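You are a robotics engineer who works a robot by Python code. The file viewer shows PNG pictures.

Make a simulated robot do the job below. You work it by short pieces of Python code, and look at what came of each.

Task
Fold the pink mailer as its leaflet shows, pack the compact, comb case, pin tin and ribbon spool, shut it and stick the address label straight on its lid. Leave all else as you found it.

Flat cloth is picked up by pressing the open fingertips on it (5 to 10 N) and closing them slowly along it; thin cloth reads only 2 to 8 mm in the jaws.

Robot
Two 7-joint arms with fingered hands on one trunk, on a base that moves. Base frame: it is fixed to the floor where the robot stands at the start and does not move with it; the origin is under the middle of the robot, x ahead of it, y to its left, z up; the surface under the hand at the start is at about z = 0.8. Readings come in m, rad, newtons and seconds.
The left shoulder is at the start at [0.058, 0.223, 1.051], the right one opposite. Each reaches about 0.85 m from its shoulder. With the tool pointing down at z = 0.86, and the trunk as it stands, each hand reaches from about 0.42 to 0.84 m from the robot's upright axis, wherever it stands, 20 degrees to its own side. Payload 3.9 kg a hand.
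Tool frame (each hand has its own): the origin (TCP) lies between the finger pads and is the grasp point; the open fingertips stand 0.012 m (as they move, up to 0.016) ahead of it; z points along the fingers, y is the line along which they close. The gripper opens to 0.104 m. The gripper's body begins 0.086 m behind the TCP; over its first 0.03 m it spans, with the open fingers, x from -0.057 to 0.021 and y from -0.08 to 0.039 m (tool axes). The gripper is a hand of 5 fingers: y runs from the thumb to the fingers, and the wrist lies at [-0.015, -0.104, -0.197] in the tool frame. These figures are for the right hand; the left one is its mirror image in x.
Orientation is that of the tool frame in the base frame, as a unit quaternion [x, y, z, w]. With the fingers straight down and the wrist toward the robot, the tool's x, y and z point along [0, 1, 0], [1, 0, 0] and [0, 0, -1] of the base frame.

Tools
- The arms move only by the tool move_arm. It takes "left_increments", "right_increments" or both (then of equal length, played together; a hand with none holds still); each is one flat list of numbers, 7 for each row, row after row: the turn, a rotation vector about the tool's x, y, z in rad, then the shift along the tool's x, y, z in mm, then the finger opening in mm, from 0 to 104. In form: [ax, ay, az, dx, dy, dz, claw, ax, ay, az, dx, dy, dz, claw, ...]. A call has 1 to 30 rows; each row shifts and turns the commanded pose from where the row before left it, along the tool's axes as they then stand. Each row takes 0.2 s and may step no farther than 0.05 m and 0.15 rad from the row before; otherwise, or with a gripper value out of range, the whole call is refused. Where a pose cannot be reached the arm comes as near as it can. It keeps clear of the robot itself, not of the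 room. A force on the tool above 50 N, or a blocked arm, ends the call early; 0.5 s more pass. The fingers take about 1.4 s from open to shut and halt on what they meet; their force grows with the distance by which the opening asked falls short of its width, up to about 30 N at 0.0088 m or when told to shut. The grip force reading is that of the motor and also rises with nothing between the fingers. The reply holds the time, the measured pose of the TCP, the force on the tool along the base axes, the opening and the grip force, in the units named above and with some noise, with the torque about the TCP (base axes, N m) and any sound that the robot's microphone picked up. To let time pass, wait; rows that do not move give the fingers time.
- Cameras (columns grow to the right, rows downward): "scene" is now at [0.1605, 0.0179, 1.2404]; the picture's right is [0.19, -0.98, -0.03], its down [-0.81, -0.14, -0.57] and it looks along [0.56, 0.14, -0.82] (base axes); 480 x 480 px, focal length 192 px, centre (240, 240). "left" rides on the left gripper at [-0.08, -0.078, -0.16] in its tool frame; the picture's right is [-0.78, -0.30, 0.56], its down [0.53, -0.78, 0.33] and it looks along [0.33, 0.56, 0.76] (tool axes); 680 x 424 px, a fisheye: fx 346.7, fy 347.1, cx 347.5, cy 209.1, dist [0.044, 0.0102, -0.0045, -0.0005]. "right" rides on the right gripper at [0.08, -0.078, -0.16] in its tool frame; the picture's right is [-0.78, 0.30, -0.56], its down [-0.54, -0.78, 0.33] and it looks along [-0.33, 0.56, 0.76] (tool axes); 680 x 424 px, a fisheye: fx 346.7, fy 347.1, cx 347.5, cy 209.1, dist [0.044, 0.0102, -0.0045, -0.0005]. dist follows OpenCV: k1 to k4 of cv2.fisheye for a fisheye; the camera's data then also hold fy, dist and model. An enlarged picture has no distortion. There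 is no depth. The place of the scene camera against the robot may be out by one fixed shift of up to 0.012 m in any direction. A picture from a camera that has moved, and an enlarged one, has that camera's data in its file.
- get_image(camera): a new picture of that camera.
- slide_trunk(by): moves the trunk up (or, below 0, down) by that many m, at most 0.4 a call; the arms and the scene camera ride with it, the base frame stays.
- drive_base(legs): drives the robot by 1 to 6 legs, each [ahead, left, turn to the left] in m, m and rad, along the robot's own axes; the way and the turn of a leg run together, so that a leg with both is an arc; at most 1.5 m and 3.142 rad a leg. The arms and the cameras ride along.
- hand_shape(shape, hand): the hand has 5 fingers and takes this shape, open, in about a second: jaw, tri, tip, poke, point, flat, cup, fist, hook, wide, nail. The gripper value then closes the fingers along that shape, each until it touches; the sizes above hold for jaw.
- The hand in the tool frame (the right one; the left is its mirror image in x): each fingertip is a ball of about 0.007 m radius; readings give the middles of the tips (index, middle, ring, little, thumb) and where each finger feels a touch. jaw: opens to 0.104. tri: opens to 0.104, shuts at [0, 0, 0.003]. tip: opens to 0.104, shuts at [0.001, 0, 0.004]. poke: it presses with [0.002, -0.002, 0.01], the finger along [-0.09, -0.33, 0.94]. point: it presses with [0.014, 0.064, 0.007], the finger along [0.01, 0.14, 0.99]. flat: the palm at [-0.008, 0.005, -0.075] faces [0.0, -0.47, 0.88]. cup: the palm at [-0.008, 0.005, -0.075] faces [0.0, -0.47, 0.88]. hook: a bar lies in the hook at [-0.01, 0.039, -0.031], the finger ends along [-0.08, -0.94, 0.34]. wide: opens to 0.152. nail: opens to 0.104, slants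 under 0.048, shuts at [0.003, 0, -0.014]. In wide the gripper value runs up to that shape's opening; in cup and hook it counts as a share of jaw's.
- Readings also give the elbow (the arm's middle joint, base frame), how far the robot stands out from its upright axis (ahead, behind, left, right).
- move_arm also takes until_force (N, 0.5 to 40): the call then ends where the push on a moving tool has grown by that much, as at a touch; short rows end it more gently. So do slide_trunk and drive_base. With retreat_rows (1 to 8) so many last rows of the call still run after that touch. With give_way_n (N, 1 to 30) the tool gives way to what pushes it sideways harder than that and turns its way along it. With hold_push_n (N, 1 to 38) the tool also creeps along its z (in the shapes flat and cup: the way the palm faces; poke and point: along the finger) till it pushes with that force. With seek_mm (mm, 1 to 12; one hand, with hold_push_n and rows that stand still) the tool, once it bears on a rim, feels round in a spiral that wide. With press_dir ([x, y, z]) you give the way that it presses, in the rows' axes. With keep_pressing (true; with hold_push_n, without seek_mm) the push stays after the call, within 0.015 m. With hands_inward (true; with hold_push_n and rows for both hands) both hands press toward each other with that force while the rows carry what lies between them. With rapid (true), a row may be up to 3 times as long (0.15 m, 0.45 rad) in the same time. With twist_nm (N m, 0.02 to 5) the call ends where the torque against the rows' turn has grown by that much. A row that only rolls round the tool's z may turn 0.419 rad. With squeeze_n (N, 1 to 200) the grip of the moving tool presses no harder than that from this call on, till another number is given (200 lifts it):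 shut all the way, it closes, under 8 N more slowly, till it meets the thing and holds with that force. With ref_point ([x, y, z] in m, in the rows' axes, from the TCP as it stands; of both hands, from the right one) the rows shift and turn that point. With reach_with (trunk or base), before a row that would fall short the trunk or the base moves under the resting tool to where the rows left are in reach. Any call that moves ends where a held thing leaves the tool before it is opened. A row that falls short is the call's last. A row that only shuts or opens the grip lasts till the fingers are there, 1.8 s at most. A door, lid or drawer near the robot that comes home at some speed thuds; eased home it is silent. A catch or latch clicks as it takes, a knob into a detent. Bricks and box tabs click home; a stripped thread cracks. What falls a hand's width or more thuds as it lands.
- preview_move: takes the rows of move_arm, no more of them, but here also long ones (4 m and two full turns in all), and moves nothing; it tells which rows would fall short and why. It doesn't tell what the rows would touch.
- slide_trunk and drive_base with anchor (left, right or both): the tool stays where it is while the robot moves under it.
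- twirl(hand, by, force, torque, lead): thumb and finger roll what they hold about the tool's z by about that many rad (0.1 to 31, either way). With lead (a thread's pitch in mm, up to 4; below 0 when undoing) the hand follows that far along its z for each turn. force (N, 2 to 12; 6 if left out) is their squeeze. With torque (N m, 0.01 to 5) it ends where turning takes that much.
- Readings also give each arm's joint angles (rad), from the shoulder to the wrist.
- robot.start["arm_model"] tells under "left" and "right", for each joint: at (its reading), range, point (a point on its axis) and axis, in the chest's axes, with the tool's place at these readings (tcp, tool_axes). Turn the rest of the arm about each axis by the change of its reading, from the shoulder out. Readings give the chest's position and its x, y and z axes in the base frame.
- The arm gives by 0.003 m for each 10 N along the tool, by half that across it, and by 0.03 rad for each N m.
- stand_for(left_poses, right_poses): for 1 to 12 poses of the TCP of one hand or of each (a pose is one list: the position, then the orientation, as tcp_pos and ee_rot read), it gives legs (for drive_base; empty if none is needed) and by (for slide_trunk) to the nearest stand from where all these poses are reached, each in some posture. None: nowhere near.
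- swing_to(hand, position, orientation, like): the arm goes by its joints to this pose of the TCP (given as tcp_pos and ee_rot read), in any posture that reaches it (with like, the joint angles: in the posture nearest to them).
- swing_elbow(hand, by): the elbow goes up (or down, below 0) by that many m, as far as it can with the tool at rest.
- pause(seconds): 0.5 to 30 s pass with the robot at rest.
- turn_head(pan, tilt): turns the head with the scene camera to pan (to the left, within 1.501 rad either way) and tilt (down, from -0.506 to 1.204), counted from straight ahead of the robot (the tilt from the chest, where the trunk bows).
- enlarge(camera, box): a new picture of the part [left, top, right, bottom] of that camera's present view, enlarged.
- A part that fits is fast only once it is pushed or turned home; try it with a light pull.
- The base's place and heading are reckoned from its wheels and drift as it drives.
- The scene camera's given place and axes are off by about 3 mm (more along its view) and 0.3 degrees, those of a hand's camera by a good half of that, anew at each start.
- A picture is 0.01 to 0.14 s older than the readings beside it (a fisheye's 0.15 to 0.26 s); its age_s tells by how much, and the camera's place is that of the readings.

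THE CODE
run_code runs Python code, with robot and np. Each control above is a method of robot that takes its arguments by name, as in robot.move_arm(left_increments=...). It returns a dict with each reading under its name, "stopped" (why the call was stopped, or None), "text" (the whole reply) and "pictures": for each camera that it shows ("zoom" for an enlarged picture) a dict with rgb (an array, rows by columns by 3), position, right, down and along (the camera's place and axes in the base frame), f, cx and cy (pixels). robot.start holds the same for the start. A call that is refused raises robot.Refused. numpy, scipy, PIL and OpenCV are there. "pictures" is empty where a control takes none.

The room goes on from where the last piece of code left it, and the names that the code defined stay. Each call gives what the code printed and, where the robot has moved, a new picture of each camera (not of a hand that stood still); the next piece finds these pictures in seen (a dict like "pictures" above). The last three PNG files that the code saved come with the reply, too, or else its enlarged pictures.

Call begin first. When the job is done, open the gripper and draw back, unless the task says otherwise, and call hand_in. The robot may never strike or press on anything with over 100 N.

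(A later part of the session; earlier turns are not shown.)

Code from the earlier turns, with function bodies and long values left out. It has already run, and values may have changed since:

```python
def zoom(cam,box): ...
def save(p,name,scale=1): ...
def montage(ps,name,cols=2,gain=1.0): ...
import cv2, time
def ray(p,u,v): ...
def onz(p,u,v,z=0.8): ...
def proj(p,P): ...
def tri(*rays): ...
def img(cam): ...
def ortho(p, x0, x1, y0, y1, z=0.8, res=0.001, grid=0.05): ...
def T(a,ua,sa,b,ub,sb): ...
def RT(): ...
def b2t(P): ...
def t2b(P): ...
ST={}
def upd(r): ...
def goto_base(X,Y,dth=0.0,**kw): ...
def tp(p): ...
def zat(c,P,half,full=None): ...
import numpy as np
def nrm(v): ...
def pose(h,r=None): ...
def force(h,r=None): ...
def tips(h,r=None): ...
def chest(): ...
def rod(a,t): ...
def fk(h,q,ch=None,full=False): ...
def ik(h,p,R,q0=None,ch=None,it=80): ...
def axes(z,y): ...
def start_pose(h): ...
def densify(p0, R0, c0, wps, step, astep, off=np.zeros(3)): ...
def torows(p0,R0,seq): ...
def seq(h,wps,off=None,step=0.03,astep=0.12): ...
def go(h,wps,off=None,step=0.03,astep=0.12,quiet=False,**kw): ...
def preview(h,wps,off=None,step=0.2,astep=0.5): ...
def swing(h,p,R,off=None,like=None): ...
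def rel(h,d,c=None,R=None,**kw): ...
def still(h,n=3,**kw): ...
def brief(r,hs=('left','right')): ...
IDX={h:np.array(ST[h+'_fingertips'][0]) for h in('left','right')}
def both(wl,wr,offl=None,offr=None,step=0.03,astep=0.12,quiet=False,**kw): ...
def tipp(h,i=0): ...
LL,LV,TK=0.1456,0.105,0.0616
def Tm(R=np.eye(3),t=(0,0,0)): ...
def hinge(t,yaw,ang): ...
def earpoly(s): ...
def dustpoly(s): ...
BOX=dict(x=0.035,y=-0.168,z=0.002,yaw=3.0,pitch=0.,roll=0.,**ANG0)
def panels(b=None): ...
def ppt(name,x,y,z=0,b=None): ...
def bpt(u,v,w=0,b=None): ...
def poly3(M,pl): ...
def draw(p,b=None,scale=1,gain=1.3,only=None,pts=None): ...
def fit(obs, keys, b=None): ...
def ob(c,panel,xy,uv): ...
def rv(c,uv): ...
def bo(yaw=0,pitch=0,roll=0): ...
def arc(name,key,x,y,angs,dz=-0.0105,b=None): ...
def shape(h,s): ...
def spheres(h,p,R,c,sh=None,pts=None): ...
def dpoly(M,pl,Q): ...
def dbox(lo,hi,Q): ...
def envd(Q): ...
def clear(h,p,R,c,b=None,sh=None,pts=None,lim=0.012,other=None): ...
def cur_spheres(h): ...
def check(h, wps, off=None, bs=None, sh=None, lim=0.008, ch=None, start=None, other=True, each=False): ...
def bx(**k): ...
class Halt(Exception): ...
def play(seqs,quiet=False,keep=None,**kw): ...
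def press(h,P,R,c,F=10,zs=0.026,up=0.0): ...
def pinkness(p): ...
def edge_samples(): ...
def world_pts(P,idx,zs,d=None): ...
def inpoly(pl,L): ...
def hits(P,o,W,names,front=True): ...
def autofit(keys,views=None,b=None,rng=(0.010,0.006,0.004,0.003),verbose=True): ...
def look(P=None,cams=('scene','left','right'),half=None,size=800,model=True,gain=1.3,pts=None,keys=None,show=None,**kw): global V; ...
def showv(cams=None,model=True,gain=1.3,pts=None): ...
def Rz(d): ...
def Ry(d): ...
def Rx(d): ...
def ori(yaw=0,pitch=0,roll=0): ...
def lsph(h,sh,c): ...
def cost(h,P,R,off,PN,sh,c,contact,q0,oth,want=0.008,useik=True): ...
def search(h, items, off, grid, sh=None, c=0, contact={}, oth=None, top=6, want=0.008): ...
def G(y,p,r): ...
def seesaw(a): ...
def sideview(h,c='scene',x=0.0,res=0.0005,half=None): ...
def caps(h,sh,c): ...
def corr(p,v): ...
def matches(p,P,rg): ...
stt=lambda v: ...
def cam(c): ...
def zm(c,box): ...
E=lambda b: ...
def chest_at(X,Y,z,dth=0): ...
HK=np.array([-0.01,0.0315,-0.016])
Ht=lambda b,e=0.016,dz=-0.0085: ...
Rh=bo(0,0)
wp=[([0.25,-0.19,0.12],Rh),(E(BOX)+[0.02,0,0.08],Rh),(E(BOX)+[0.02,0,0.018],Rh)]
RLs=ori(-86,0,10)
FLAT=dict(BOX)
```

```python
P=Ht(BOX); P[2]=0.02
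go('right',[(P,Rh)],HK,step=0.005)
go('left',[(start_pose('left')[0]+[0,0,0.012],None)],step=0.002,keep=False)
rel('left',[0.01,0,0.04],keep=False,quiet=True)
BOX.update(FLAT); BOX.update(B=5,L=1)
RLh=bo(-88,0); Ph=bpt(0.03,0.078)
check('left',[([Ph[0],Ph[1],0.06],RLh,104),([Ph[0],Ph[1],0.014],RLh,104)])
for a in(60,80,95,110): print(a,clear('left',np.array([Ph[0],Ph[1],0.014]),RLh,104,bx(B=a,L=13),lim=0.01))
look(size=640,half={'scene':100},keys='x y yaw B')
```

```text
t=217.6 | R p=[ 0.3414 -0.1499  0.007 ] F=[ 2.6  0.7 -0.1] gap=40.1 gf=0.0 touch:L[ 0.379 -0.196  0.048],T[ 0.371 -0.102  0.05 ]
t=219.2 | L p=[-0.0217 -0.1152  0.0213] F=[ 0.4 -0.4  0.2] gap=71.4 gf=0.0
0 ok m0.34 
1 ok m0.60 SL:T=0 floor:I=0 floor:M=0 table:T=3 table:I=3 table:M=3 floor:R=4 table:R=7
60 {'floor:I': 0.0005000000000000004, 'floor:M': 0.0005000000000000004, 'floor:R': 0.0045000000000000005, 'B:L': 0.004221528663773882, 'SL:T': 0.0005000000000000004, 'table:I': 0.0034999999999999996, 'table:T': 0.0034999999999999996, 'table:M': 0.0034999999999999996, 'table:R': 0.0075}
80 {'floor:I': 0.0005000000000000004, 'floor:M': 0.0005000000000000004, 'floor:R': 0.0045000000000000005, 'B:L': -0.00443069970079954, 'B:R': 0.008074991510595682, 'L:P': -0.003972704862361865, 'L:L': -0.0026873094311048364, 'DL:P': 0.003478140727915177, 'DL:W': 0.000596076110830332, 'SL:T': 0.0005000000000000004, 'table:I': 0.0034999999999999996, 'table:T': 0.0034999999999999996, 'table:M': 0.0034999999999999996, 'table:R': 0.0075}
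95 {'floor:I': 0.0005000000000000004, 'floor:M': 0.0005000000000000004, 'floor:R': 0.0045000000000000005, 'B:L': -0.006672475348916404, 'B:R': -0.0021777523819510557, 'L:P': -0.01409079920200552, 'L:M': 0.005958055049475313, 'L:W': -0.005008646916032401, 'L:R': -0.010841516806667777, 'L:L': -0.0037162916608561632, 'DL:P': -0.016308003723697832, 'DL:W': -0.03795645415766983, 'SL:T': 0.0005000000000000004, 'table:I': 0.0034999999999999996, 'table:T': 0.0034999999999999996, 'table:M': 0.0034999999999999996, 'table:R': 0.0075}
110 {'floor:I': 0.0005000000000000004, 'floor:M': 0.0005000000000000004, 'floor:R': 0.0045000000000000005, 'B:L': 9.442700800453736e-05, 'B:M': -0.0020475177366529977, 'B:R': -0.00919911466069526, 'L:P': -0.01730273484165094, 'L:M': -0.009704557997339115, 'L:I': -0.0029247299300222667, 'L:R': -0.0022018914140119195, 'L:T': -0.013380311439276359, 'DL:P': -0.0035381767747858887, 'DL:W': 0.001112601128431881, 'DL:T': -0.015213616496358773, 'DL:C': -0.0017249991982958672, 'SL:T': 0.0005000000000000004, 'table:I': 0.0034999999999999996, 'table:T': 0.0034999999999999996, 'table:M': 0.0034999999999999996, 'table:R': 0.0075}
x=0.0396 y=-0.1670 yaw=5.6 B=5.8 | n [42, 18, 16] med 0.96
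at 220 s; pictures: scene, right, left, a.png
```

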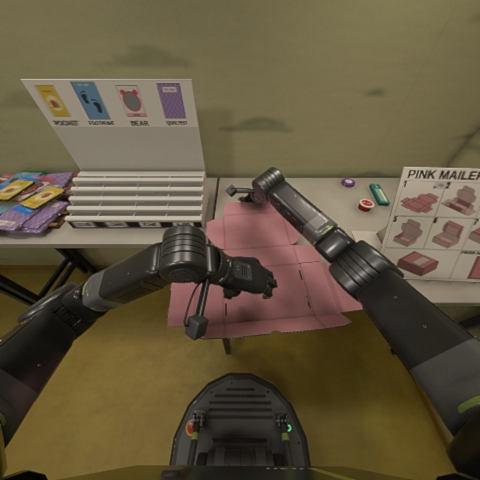

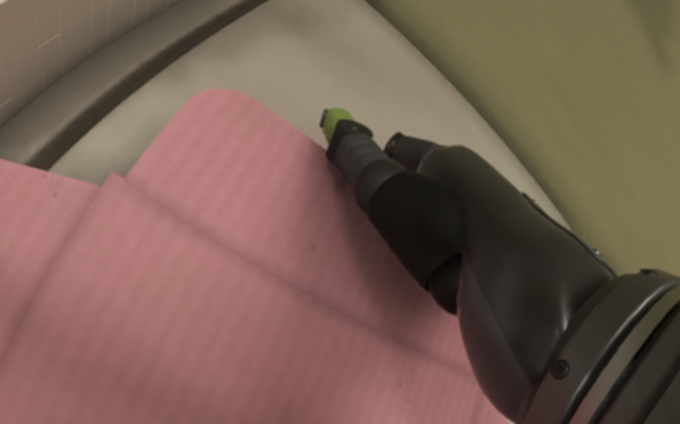

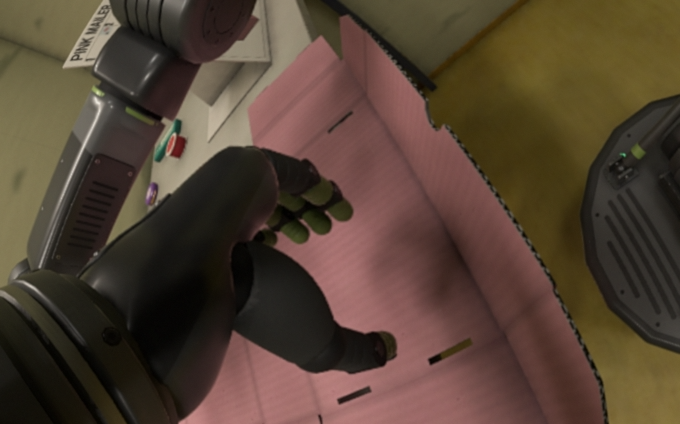

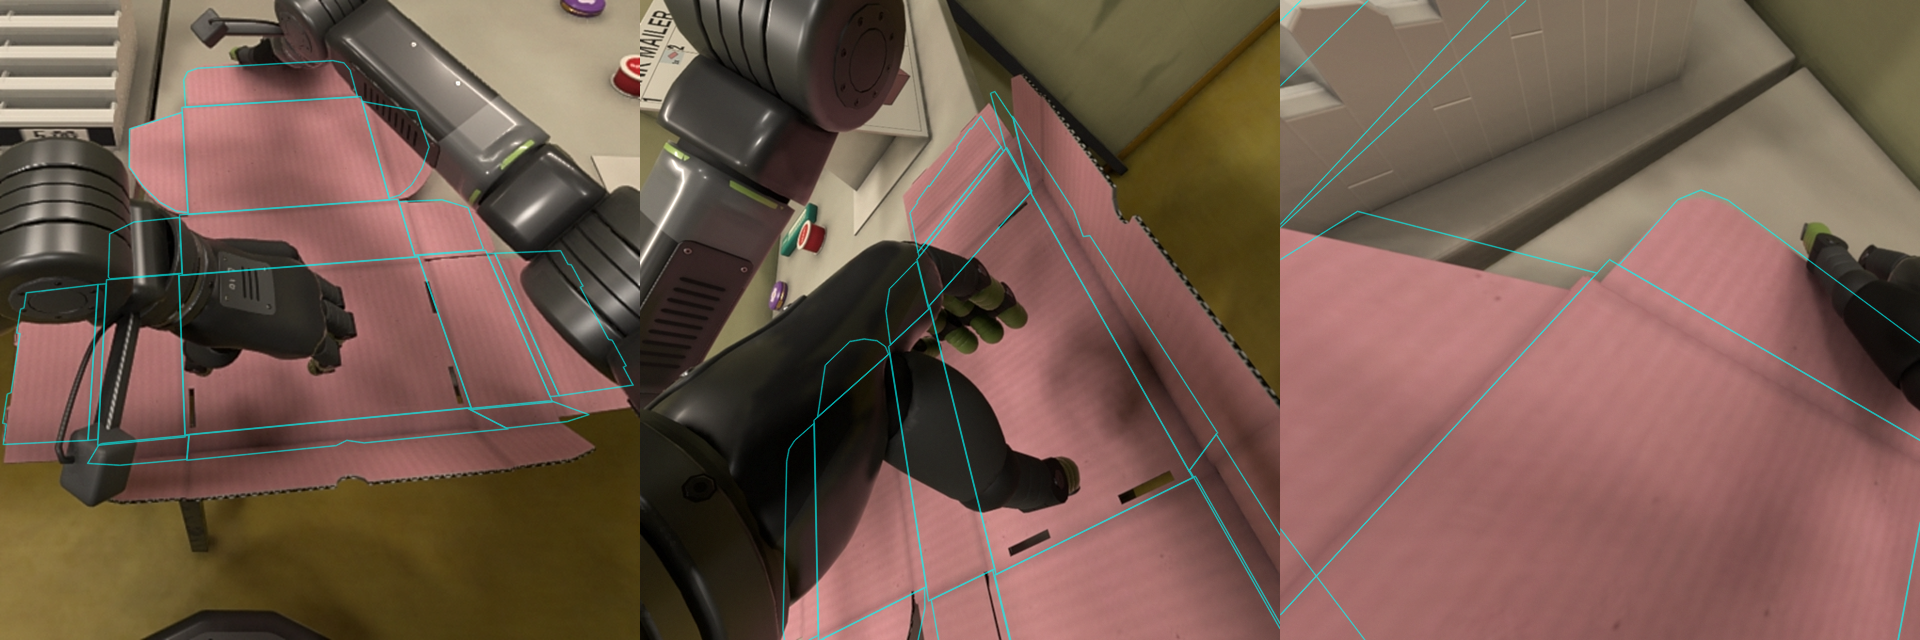

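```python
BOX.update(FLAT); BOX['x']=0.021; F0=dict(BOX); BOX.update(seesaw(7)); BOX['B']=0
autofit('x y z yaw pitch B'.split(),rng=(0.015,0.008,0.004,0.003)); showv()
print(E(BOX),tips('right'),brief(upd(robot.pause(seconds=0.5))))
```

```text
x=0.0247 y=-0.1688 z=0.0070 yaw=5.2 pitch=-8.4 B=-2.6 | n [88, 79, 25] med 0.80
[ 0.3736 -0.157   0.0464] [[ 0.3736 -0.1403  0.0228]
 [ 0.3778 -0.1576  0.0162]
 [ 0.3735 -0.1765  0.023 ]
 [ 0.367  -0.1958  0.0373]
 [ 0.3852 -0.0977  0.0481]] t=220.5 | L p=[-0.0117 -0.1169  0.0601] F=[ 0.2 -0.2  0.5] gap=71.4 gf=0.0 | R p=[ 0.341  -0.1514  0.0067] F=[-0.5  0.3 -0.1] gap=39.6 gf=0.1
at 221 s; pictures: scene, a.png
```

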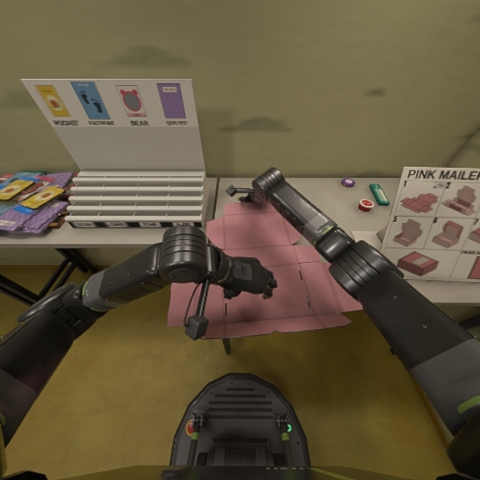

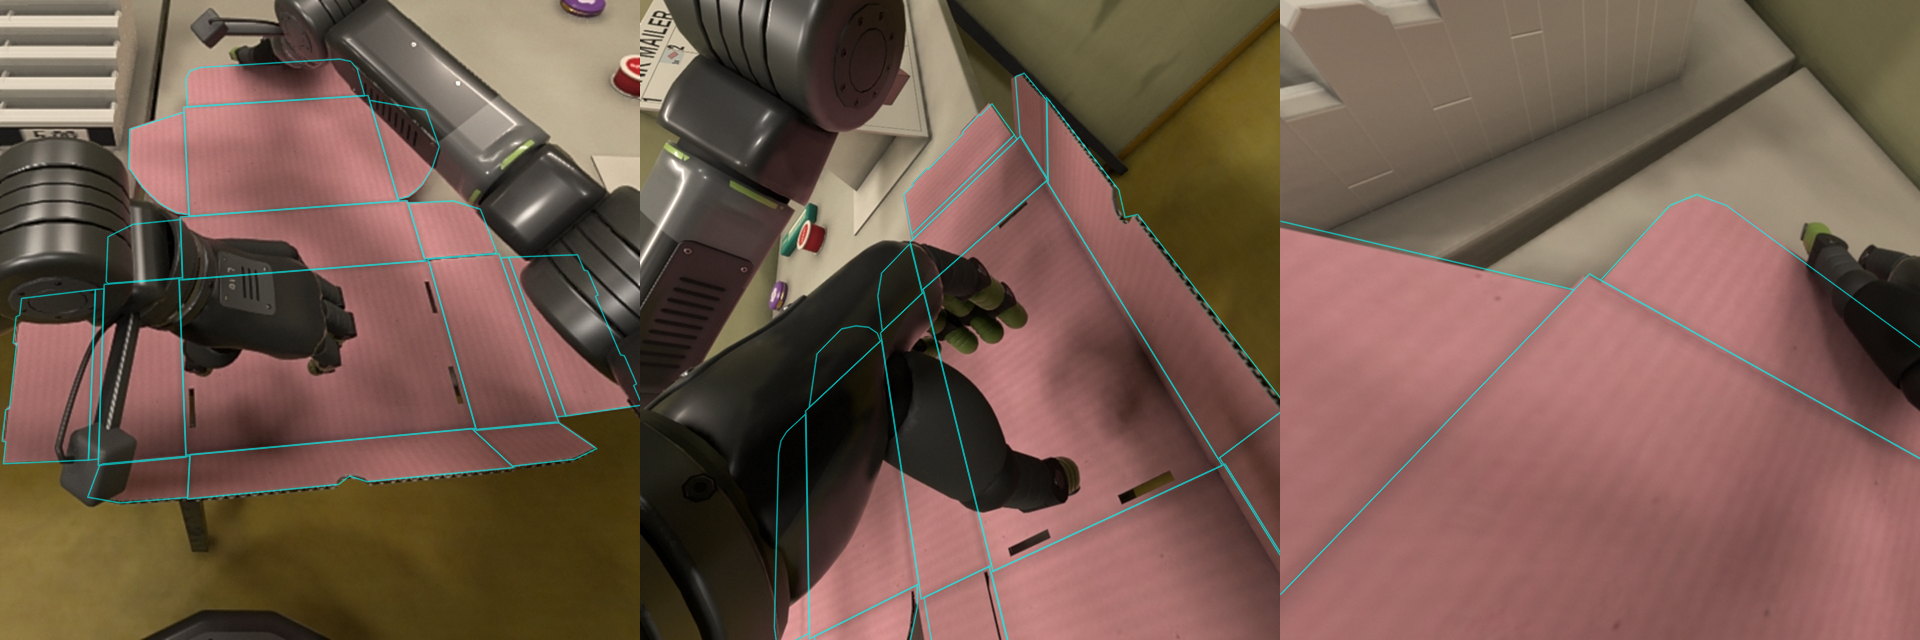

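```python
HK=np.array(ST['right_fingertips'][3]); print(HK)
Ht=lambda b,e=0.015,dz=-0.0085: ppt('T',TK-e,-0.058,dz,b)
Rh=bo(0,0,14); print(tipp('right',3),Ht(BOX))
P=tipp('right',3)
go('right',[(P,Rh,None,8),(np.r_[Ht(BOX)[:2],P[2]],Rh,None,4)],HK)
BOX.update(z=0.0015,pitch=0,B=7,L=3,T=0,x=0.025)
RLh=bo(-88,0); Ph=bpt(0.028,0.07)
go('left',[([Ph[0],Ph[1],0.06],RLh,104),([Ph[0],Ph[1],0.035],RLh,104)],quiet=True)
go('left',[([Ph[0],Ph[1],0.017],RLh,104)],step=0.003)
press('left',Ph,RLh,104,F=12,zs=0.017)
look(size=640,half={'scene':100},keys='x y yaw B L')
print(E(BOX),tipp('right',3),Ht(BOX))
```

```text
[-0.0468  0.0217 -0.0305]
[ 0.3669 -0.1959  0.0373] [ 0.363  -0.1962  0.0369]
t=223.2 | R p=[ 0.3369 -0.1463  0.0214] F=[0.  0.4 0.6] gap=39.6 gf=0.1
t=226.6 | L p=[ 0.0471 -0.0974  0.0166] F=[1.6 0.8 1.4] gap=96.8 gf=0.1 touch:M[ 0.07  -0.157  0.005]
t=229.8 | L p=[ 0.0468 -0.0977  0.0116] F=[-1.   1.6  9.8] gap=96.6 gf=0.0 touch:M[ 0.064 -0.157  0.002],T[ 0.039 -0.038  0.002]
x=0.0193 y=-0.1681 yaw=4.5 B=4.1 L=8.0 | n [161, 63, 34] med 0.61
[ 0.3658 -0.1605  0.0499] [ 0.3629 -0.1963  0.0395] [ 0.3559 -0.1995  0.0389]
at 230 s; pictures: scene, right, left, a.png
```

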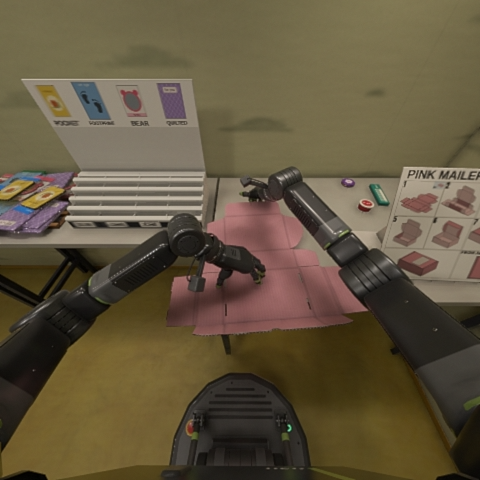

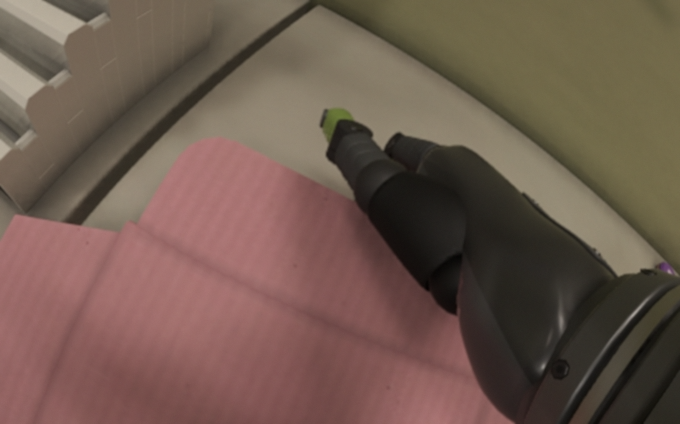

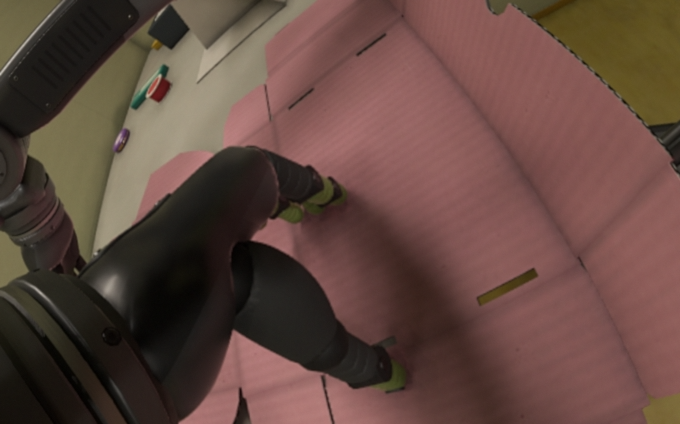

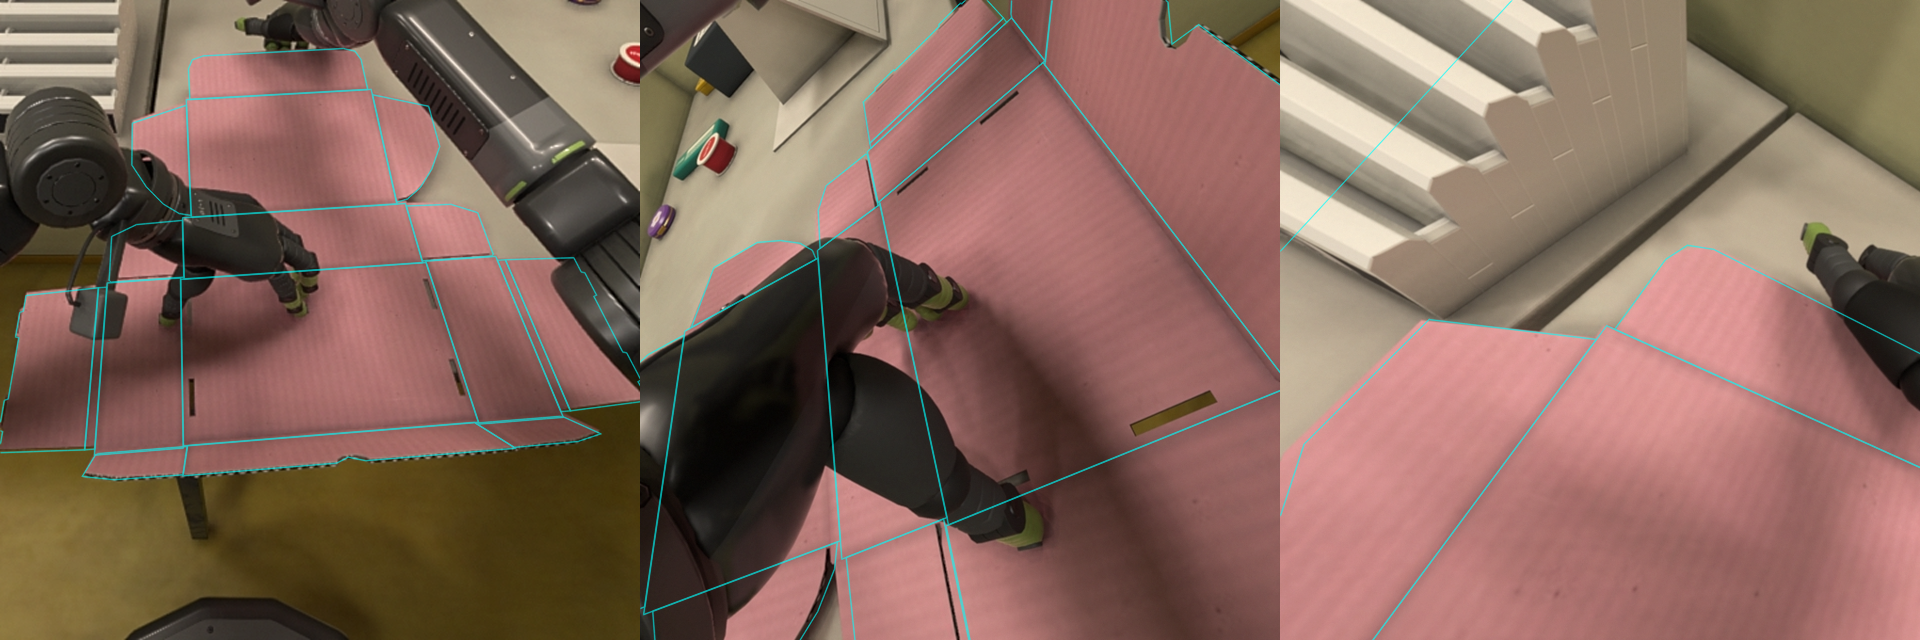

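```python
go('right',[(Ht(BOX),Rh,None,4)],HK)
for B_,L_ in[(10,12),(16,14)]:
    b=bx(B=B_,L=L_,T=2)
    go('right',[(Ht(b),Rh)],HK,step=0.005); still('right',4); BOX.update(b)
    look(size=640,half={'scene':110},keys='x y yaw pitch B L T',P=bpt(0.1,0,0.05))
    print(E(BOX),tipp('right',3),Ht(BOX))
```

```text
t=232.8 | R p=[ 0.3305 -0.1479  0.021 ] F=[ 2.4 -0.2  0. ] gap=39.6 gf=0.0 touch:L[ 0.368 -0.202  0.049]
t=235.1 | R p=[ 0.3185 -0.1485  0.0616] F=[ 2.  -0.6 -0.4] gap=39.7 gf=0.1 touch:L[ 0.358 -0.203  0.092]
t=236.3 | R p=[ 0.3185 -0.1481  0.0618] F=[ 1.3 -0.3 -0.4] gap=39.6 gf=0.1 touch:L[ 0.357 -0.203  0.091]
x=0.0194 y=-0.1683 yaw=4.1 pitch=-0.9 B=11.8 L=6.9 T=5.1(+-2) | n [175, 85, 44] med 0.67
[ 0.3549 -0.1632  0.0928] [ 0.3444 -0.1996  0.0793] [ 0.3476 -0.202   0.0792]
t=238.4 | R p=[ 0.3063 -0.1512  0.0966] F=[ 0.1 -0.2 -0.3] gap=39.6 gf=0.1 touch:L[ 0.33  -0.202  0.119]
t=239.7 | R p=[ 0.3063 -0.1516  0.0965] F=[ 0.2  0.7 -1.3] gap=39.6 gf=0.0 touch:L[ 0.33  -0.201  0.118]
x=0.0191 y=-0.1686 yaw=4.1 pitch=-0.5 B=19.7 L=7.7 T=4.5(+-2) | n [194, 94, 49] med 0.60
[ 0.3397 -0.1645  0.1272] [ 0.3328 -0.2018  0.113 ] [ 0.3343 -0.2031  0.1124]
at 240 s; pictures: scene, right, a.png
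```

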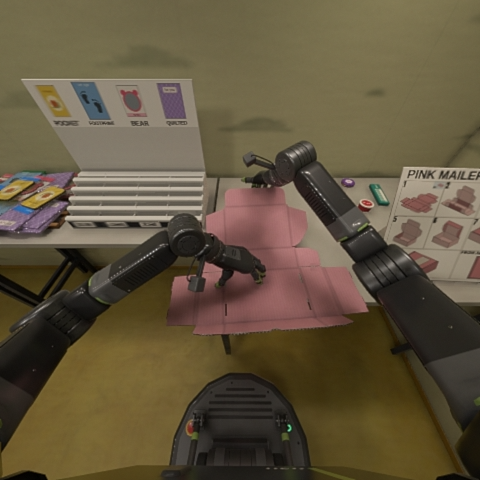

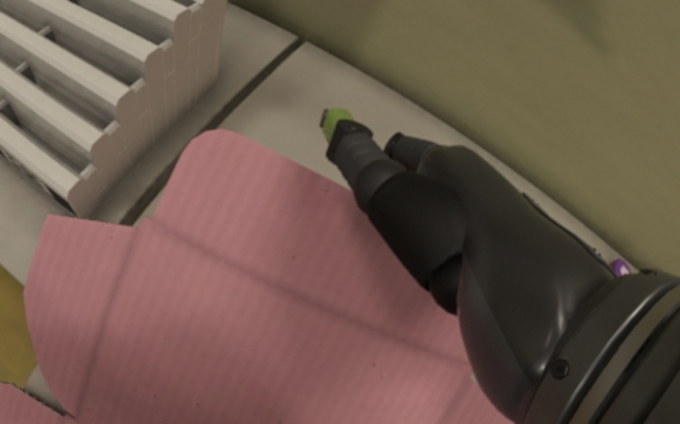

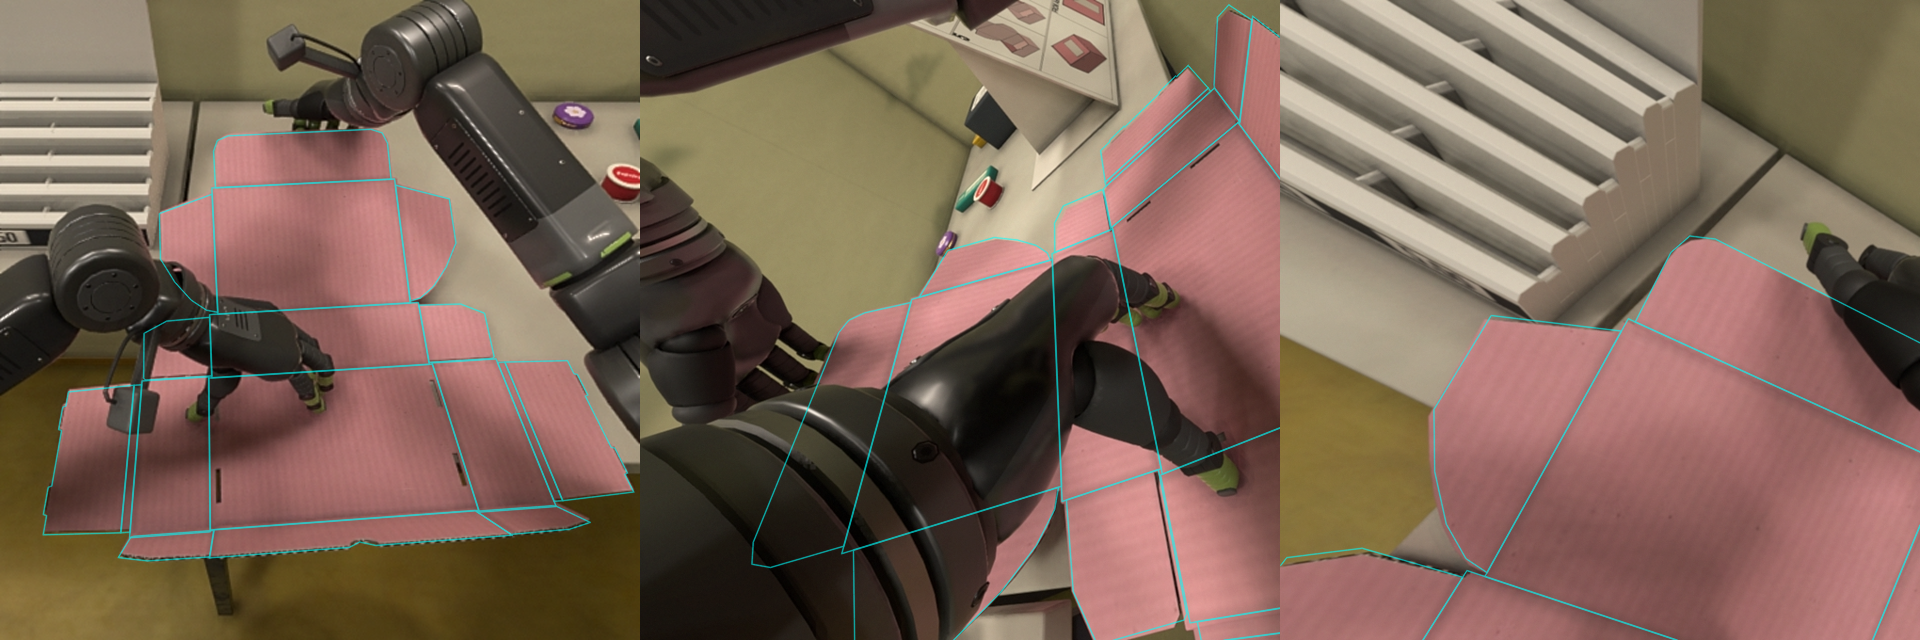

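```python
Ht=lambda b,e=0.0135,dz=-0.0085: ppt('T',TK-e,-0.058,dz,b)
BOX.update(T=2)
for Bs in[(26,32,38),(44,50,56,62)]:
    wps=[(Ht(bx(B=B_,L=11)),Rh) for B_ in Bs]
    go('right',wps,HK,step=0.007); still('right',4); BOX.update(B=Bs[-1],L=11)
    look(size=640,half={'scene':110},keys='x y yaw pitch B L',P=bpt(0.08,0,0.08))
    print(E(BOX),tipp('right',3),Ht(BOX))
```

```text
t=243.6 | R p=[ 0.2557 -0.1563  0.1721] F=[ 0.  -0.2 -1.5] gap=39.6 gf=0.1 touch:L[ 0.277 -0.207  0.193]
t=244.5 | R p=[ 0.2572 -0.1551  0.1707] F=[ 0.7 -0.5 -1. ] gap=40.0 gf=0.0 touch:L[ 0.279 -0.206  0.191]
x=0.0192 y=-0.1690 yaw=4.0 pitch=-0.6 B=35.2 L=14.0 | n [214, 101, 79] med 0.75
[ 0.2827 -0.1683  0.2021] [ 0.2832 -0.205   0.19  ] [ 0.2836 -0.2065  0.1867]
t=248.4 | R p=[ 0.1626 -0.1599  0.2303] F=[ 0.2  0.3 -0.7] gap=39.9 gf=0.0 touch:L[ 0.183 -0.21   0.25 ]
t=249.6 | R p=[ 0.1622 -0.1598  0.2304] F=[ 1.1 -0.1 -0.1] gap=39.9 gf=0.0 touch:L[ 0.184 -0.211  0.249]
x=0.0191 y=-0.1692 yaw=4.0 pitch=-0.3 B=60.2 L=13.7 | n [211, 97, 93] med 0.66
[ 0.1825 -0.1748  0.2619] [ 0.1869 -0.2105  0.2484] [ 0.1902 -0.2125  0.2472]
at 250 s; pictures: scene, right, a.png
```

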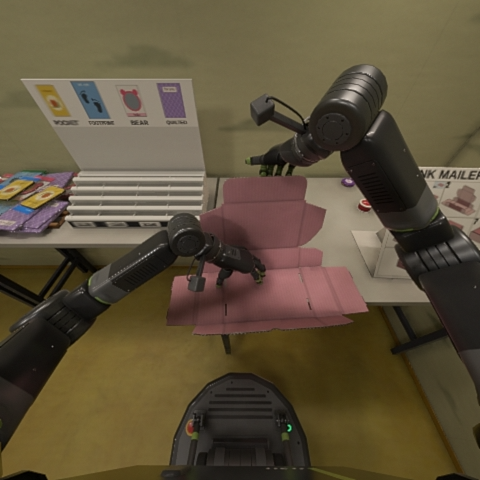

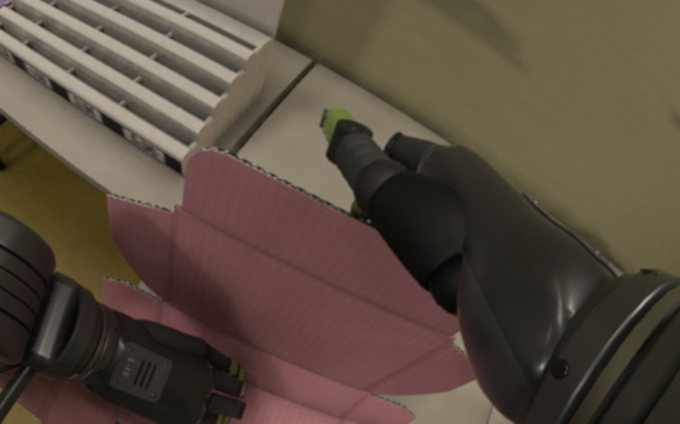

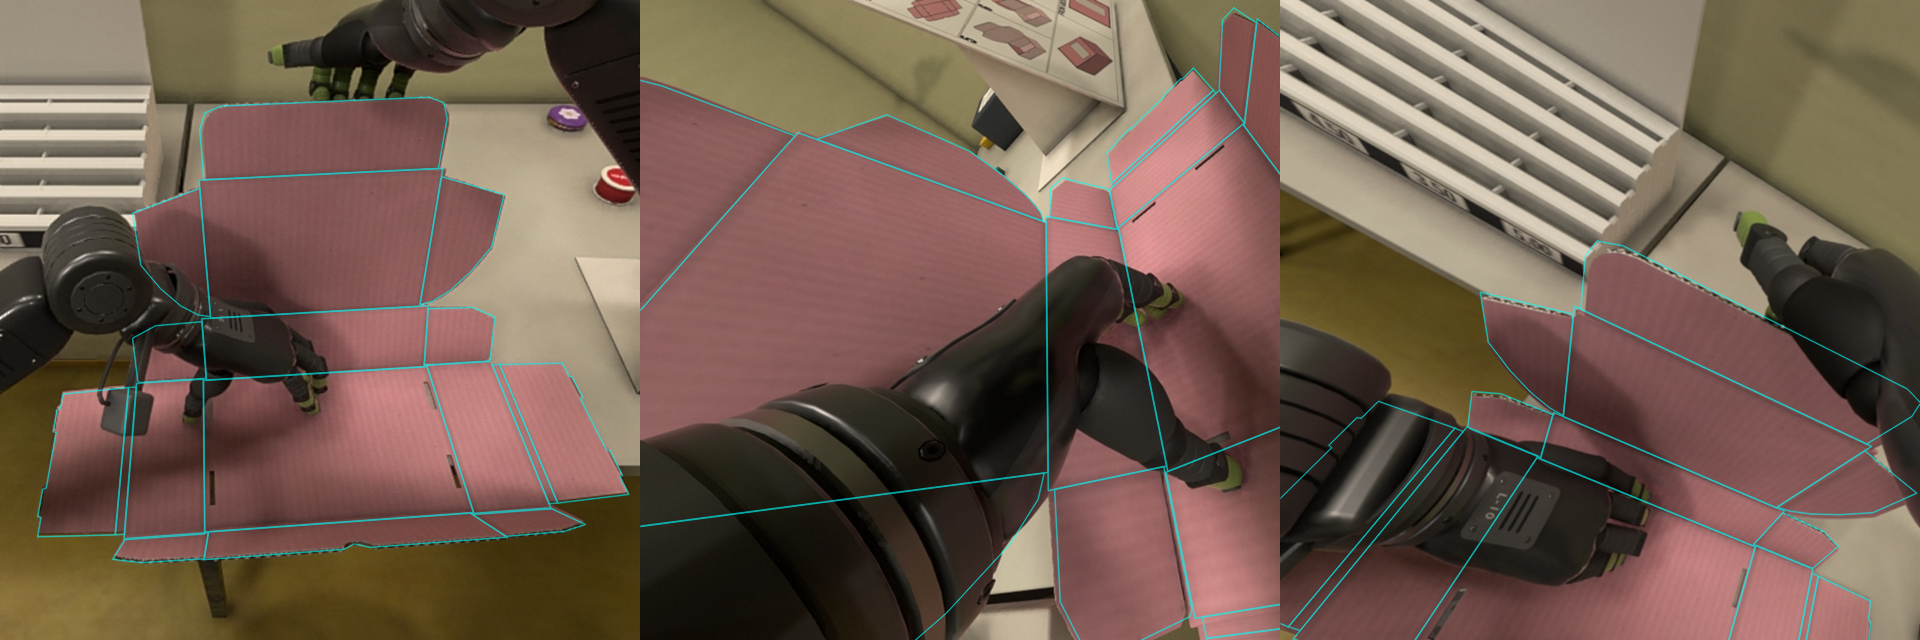

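```python
BOX.update(pitch=0)
items=[(bpt(0.018,0.138,0.0125),bx(B=a,L=14)) for a in(95,112,128)]
for c in(0,20):
    search('left',items,np.zeros(3),G(range(-110,-29,10),range(-10,31,10),range(-10,41,10)),sh='jaw',c=c,contact={'SL':'IMRT','floor':'IMRT','table':'IMRT','TL':'IMRT'},want=0.015)
pit=lambda B: np.interp(B,[60,130],[0,50])
for X,Y,z in[(-0.5,-0.1,0.31),(-0.56,-0.1,0.31),(-0.56,-0.1,0.36),(-0.56,-0.1,0.44),(-0.52,-0.1,0.44),(-0.6,-0.1,0.36)]:
    out=[]
    for B_ in(35,55,80,100,115,128):
        R=bo(0,pit(B_),14); q,e,m,_=ik('right',Ht(bx(B=B_,L=14))-R@HK,R,None,chest_at(X,Y,z)); out.append('%.2f'%m if e<0.002 else 'NO%.3f'%e)
    q,e,m,_=ik('left',bpt(0.018,0.138,0.0125),bo(-70,10,20),None,chest_at(X,Y,z))
    print(X,Y,z,out,round(e,3),round(m,2))
```

```text
[(1308.3, (-80, 30, 40)), (1333.8, (-70, 30, 40)), (1431.2, (-90, 30, 40)), (1537.9, (-80, 20, 40)), (1560.1, (-90, 20, 40)), (1613.1, (-110, 30, 40))]
[(1657.9, (-80, 30, 40)), (1707.3, (-90, 30, 40)), (1797.3, (-70, 30, 40)), (1833.7, (-110, 30, 40)), (1839.3, (-100, 30, 40)), (1981.4, (-90, 20, 40))]
-0.5 -0.1 0.31 ['0.28', '0.71', '0.69', '0.23', 'NO0.007', 'NO0.053'] 0.0 0.65
-0.56 -0.1 0.31 ['NO0.120', '0.45', '0.76', '0.44', '0.18', '0.09'] 0.0 0.91
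-0.56 -0.1 0.36 ['NO0.101', '0.17', '0.79', '0.49', '0.27', '0.22'] 0.0 0.87
-0.56 -0.1 0.44 ['NO0.101', 'NO0.010', '0.78', '0.58', '0.42', '0.43'] 0.0 0.79
-0.52 -0.1 0.44 ['NO0.128', '0.55', '0.79', '0.44', '0.30', '0.33'] 0.0 0.87
-0.6 -0.1 0.36 ['NO0.126', 'NO0.062', '0.75', '0.65', '0.41', '0.34'] 0.0 0.79
at 250 s; pictures: none, as the robot has not moved
```

```python
def seat(h,xy,R,c,sh='jaw',z0=0.003):
    N,Q,Rr=lsph(h,sh,c); Z=(Q@R.T)[:,2]-Rr; i=Z.argmin()
    return np.array([xy[0],xy[1],z0-Z[i]]),N[i],(Q@R.T)[i]
def holdsearch(h,uvs,states,grid,cs=(0,),sh='jaw',ignore=('floor',),top=6):
    PN=[{k:v for k,v in panels(b).items() if k not in ignore} for b in states]; res=[]
    for uv in uvs:
        for g in grid:
            R=bo(*g)
            for c in cs:
                p,n,o=seat(h,bpt(*uv),R,c,sh); N,Q,Rr=lsph(h,sh,c); Q=Q@R.T+p
                if abs((R.T@o)[2])>0.012: continue
                w=min((dpoly(M,pl,Q)-Rr-0.0015).min().round(4).item() for pn in PN for k,(M,pl) in pn.items())
                res.append((w,uv,g,c,str(n)))
    res.sort(reverse=True); print(*res[:top],sep='\n'); return res
sts=[bx(B=a,L=14) for a in(105,128)]
res=holdsearch('left',[(0.0,0.14),(0.01,0.14),(0.02,0.14),(0.0,0.125),(0.01,0.155)],sts,G(range(-100,-49,10),range(0,41,10),range(0,31,10)),(0,),ignore=('floor','SL','TL','IL','SR','TR','IR','EFR','EBR','DR'),top=3)
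for uv in[(0.0,0.14),(0.01,0.14),(0.02,0.14)]: print([r for r in res if r[1]==uv][:3])
```

```text
(-0.0042, (0.01, 0.155), (-100, 40, 20), 0, 'T')
(-0.0043, (0.01, 0.155), (-90, 40, 20), 0, 'T')
(-0.005, (0.01, 0.155), (-50, 40, 0), 0, 'T')
[(-0.0087, (0.0, 0.14), (-90, 40, 0), 0, 'T'), (-0.0095, (0.0, 0.14), (-100, 40, 10), 0, 'T'), (-0.0096, (0.0, 0.14), (-100, 40, 20), 0, 'T')]
[(-0.0086, (0.01, 0.14), (-90, 40, 10), 0, 'T'), (-0.0086, (0.01, 0.14), (-100, 40, 10), 0, 'T'), (-0.009, (0.01, 0.14), (-100, 40, 20), 0, 'T')]
[(-0.0067, (0.02, 0.14), (-100, 40, 30), 0, 'T'), (-0.0084, (0.02, 0.14), (-90, 40, 30), 0, 'T'), (-0.0089, (0.02, 0.14), (-90, 40, 10), 0, 'T')]
at 250 s; pictures: none, as the robot has not moved
```

```python
def holdsearch(h,uvs,states,grid,cs=(0,),sh='jaw',ignore=('floor',),top=6):
    PN=[{k:v for k,v in panels(b).items() if k not in ignore} for b in states]; res=[]; bp={uv:bpt(*uv) for uv in uvs}
    for g in grid:
        R=bo(*g)
        for c in cs:
            p,n,o=seat(h,(0,0),R,c,sh); N,Q,Rr=lsph(h,sh,c); Q0=Q@R.T; ol=R.T@o
            if abs(ol[2])>0.008: continue
            for uv in uvs:
                P=np.r_[bp[uv][:2]-o[:2],p[2]]; Q=Q0+P
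                w=min(((dpoly(M,pl,Q)-Rr-0.0015).min().round(4).item(),k) for pn in PN for k,(M,pl) in pn.items())
                res.append((w,uv,g,c,str(n),P))
    res.sort(key=lambda r:-r[0][0]); return res
ig=('floor','SL','TL','IL','SR','TR','IR','EFR','EBR','DR','T')
uvs=[(0.015,0.15),(0.03,0.15),(0.03,0.09),(0.04,0.0)]
t0=time.time()
for sh in('jaw','point'):
    res=holdsearch('left',uvs,[bx(B=126,L=14),bx(B=112,L=14)],G(range(-90,31,20),range(-10,41,10),range(-45,46,15)),(0,),sh,ig)
    for uv in uvs: print(sh,[r[:5] for r in res if r[1]==uv][:2])
print(time.time()-t0)
```

```text
jaw [((0.0011, 'DL'), (0.015, 0.15), (-50, 40, -30), 0, 'R'), ((-0.0039, 'EBL'), (0.015, 0.15), (-30, 40, -15), 0, 'T')]
jaw [((-0.0037, 'EBL'), (0.03, 0.15), (-30, 40, -30), 0, 'R'), ((-0.0085, 'EBL'), (0.03, 0.15), (-10, 40, -15), 0, 'T')]
jaw [((-0.0105, 'B'), (0.03, 0.09), (-90, 30, -30), 0, 'R'), ((-0.0109, 'B'), (0.03, 0.09), (-90, 20, -30), 0, 'R')]
jaw [((-0.0124, 'L'), (0.04, 0.0), (-90, 0, -30), 0, 'R'), ((-0.0129, 'L'), (0.04, 0.0), (-70, 0, -30), 0, 'R')]
point [((0.021, 'DL'), (0.015, 0.15), (-90, 10, 45), 0, 'I'), ((0.0196, 'EBL'), (0.015, 0.15), (-30, 10, -15), 0, 'I')]
point [((0.0168, 'EBL'), (0.03, 0.15), (10, 10, -30), 0, 'I'), ((0.0142, 'EBL'), (0.03, 0.15), (-90, 10, 45), 0, 'I')]
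point [((0.0061, 'DL'), (0.03, 0.09), (30, 0, -30), 0, 'I'), ((0.0046, 'L'), (0.03, 0.09), (30, 10, -15), 0, 'I')]
point [((0.0005, 'L'), (0.04, 0.0), (30, 0, -30), 0, 'I'), ((-0.0009, 'F'), (0.04, 0.0), (10, 10, -30), 0, 'I')]
3.5394976139068604
at 250 s; pictures: none, as the robot has not moved
```

```python
wps=[(Ht(bx(B=B_,L=L_)),Rh) for B_,L_ in[(54,12),(48,10),(42,8),(36,6),(30,4),(25,3)]]
go('right',wps,HK,step=0.01); BOX.update(B=30,L=4,T=0)
look(size=640,half={'scene':110},keys='x y yaw B L T',P=bpt(0.08,0,0.08),rng=(0.02,0.01,0.005,0.003))
print(E(BOX),tipp('right',3),Ht(BOX))
```

```text
t=257.0 | R p=[ 0.3067 -0.1547  0.0983] F=[-0.3 -0.2  0. ] gap=39.9 gf=0.1
x=0.0189 y=-0.1689 yaw=4.1 B=36.5 L=-3.5 T=3.0(+-2) | n [195, 105, 46] med 0.74
[ 0.3217 -0.1654  0.1578] [ 0.3312 -0.2055  0.1165] [ 0.3185 -0.2039  0.1434]
at 257 s; pictures: scene, right, a.png
```

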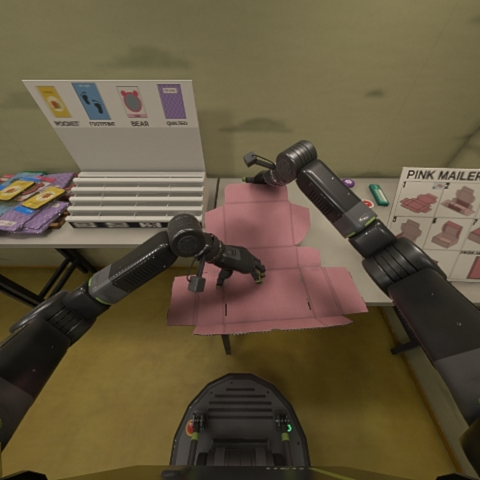

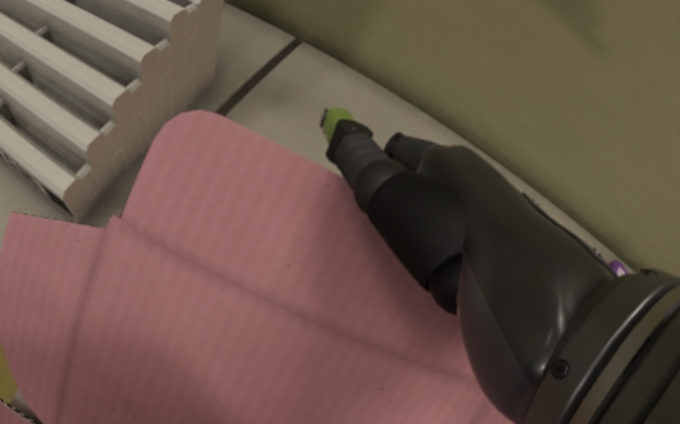

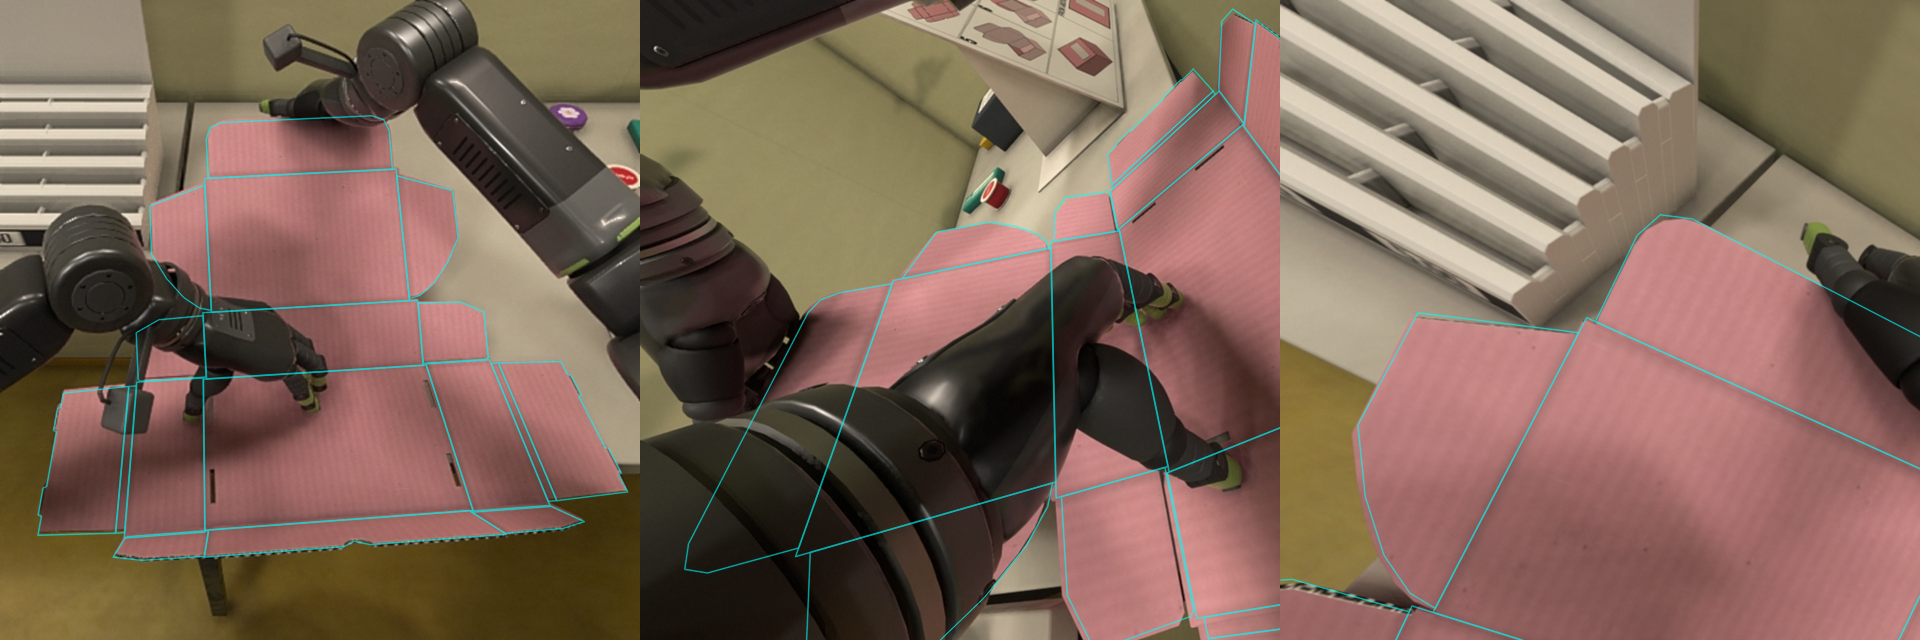

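```python
Ht=lambda b,e=0.0135,dz=-0.0085: ppt('T',TK-e,0.01,dz,b)
go('right',[(ppt('T',TK-0.010,-0.058,-0.014),Rh),(Ht(BOX,0.010,-0.014),Rh)],HK,step=0.012)
rel('left',[0,0,0.05],keep=False,quiet=True)
go('left',[([0.0,0.0,0.09],bo(-70))],quiet=True)
shape('left','point')
res=holdsearch('left',[(0.022,0.14)],[bx(B=126,L=14),bx(B=112,L=14)],G(range(-90,-39,10),range(0,21,5),range(-15,46,5)),(0,),'point',ig)
print([r[:3] for r in res[:8]])
```

```text
t=262.2 | R p=[ 0.2941 -0.0866  0.1221] F=[0.3 0.4 0.1] gap=39.9 gf=0.1
[((0.0149, 'DL'), (0.022, 0.14), (-80, 15, 40)), ((0.0147, 'EBL'), (0.022, 0.14), (-80, 15, 35)), ((0.0145, 'EBL'), (0.022, 0.14), (-90, 15, 45)), ((0.0143, 'DL'), (0.022, 0.14), (-80, 15, 45)), ((0.0139, 'EBL'), (0.022, 0.14), (-40, 15, -10)), ((0.0136, 'DL'), (0.022, 0.14), (-50, 15, 0)), ((0.0135, 'EBL'), (0.022, 0.14), (-60, 15, 5)), ((0.0129, 'EBL'), (0.022, 0.14), (-50, 15, -5))]
at 266 s; pictures: scene, right, left
```

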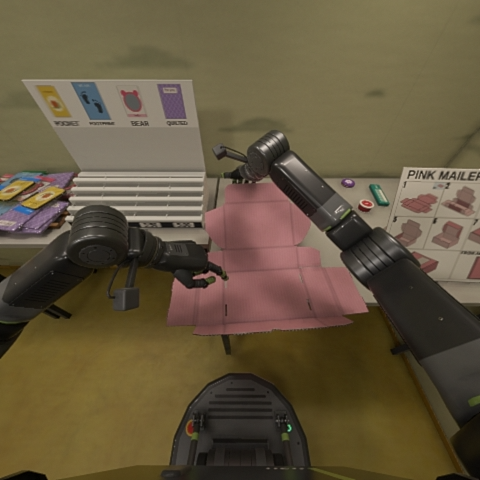

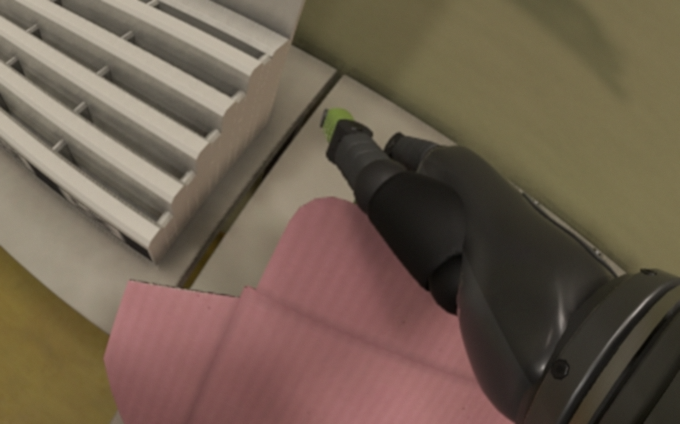

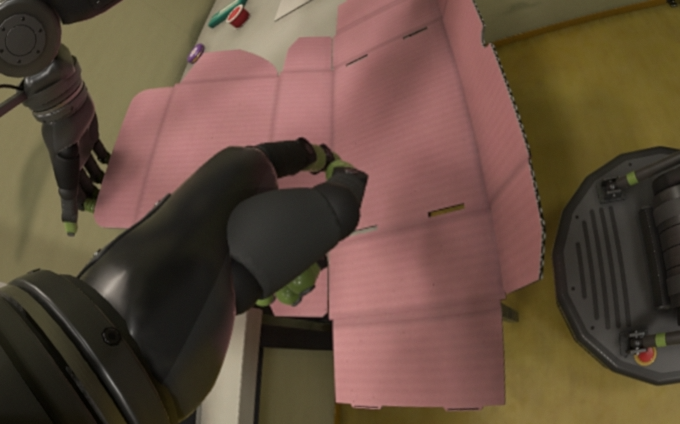

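```python
def pressi(h,P,R,F=10,up=0.04):
    P=np.array(P,float); off=IDX[h]
    go(h,[([P[0],P[1],0.018+up],R),([P[0],P[1],0.018],R)],off,quiet=True)
    go(h,[([P[0],P[1],-0.01],R)],off,step=0.003,until_force=3,quiet=True)
    p,R0=pose(h)
    go(h,[(p-[0,0,F*0.0006],R0,None,3),(None,None,None,3)],keep=True)
RLh=bo(-60,12,5)
pressi('left',bpt(0.035,0.135),RLh,F=11)
print(tipp('left'))
Bs=[38,44,50,56,62,68,74,80,86,92]
wps=[(Ht(bx(B=B_,L=min(13,(B_-36)*0.7))),bo(0,max(0,pit(B_))*0.6,14)) for B_ in Bs]
check('right',wps,HK,[bx(B=B_,L=min(13,(B_-36)*0.7)) for B_ in Bs],lim=0.002)
```

```text
t=270.5 | L p=[ 0.0207  0.0269 -0.0061] F=[-1.5  1.8  7.1] gap=0.0 gf=0.2 touch:I[ 0.042 -0.032  0.003]
[ 0.0428 -0.032   0.0064]
0 ok m0.60 T:L=1
1 ok m0.64 T:L=0
2 ok m0.63 T:L=0
3 ok m0.63 T:L=0
4 ok m0.65 T:L=0
5 ok m0.56 T:L=0
6 ok m0.44 T:L=0
7 ok m0.33 T:L=0
8 ok m0.22 T:L=-0
9 ok m0.12 T:L=-0
at 271 s; pictures: scene, left
```

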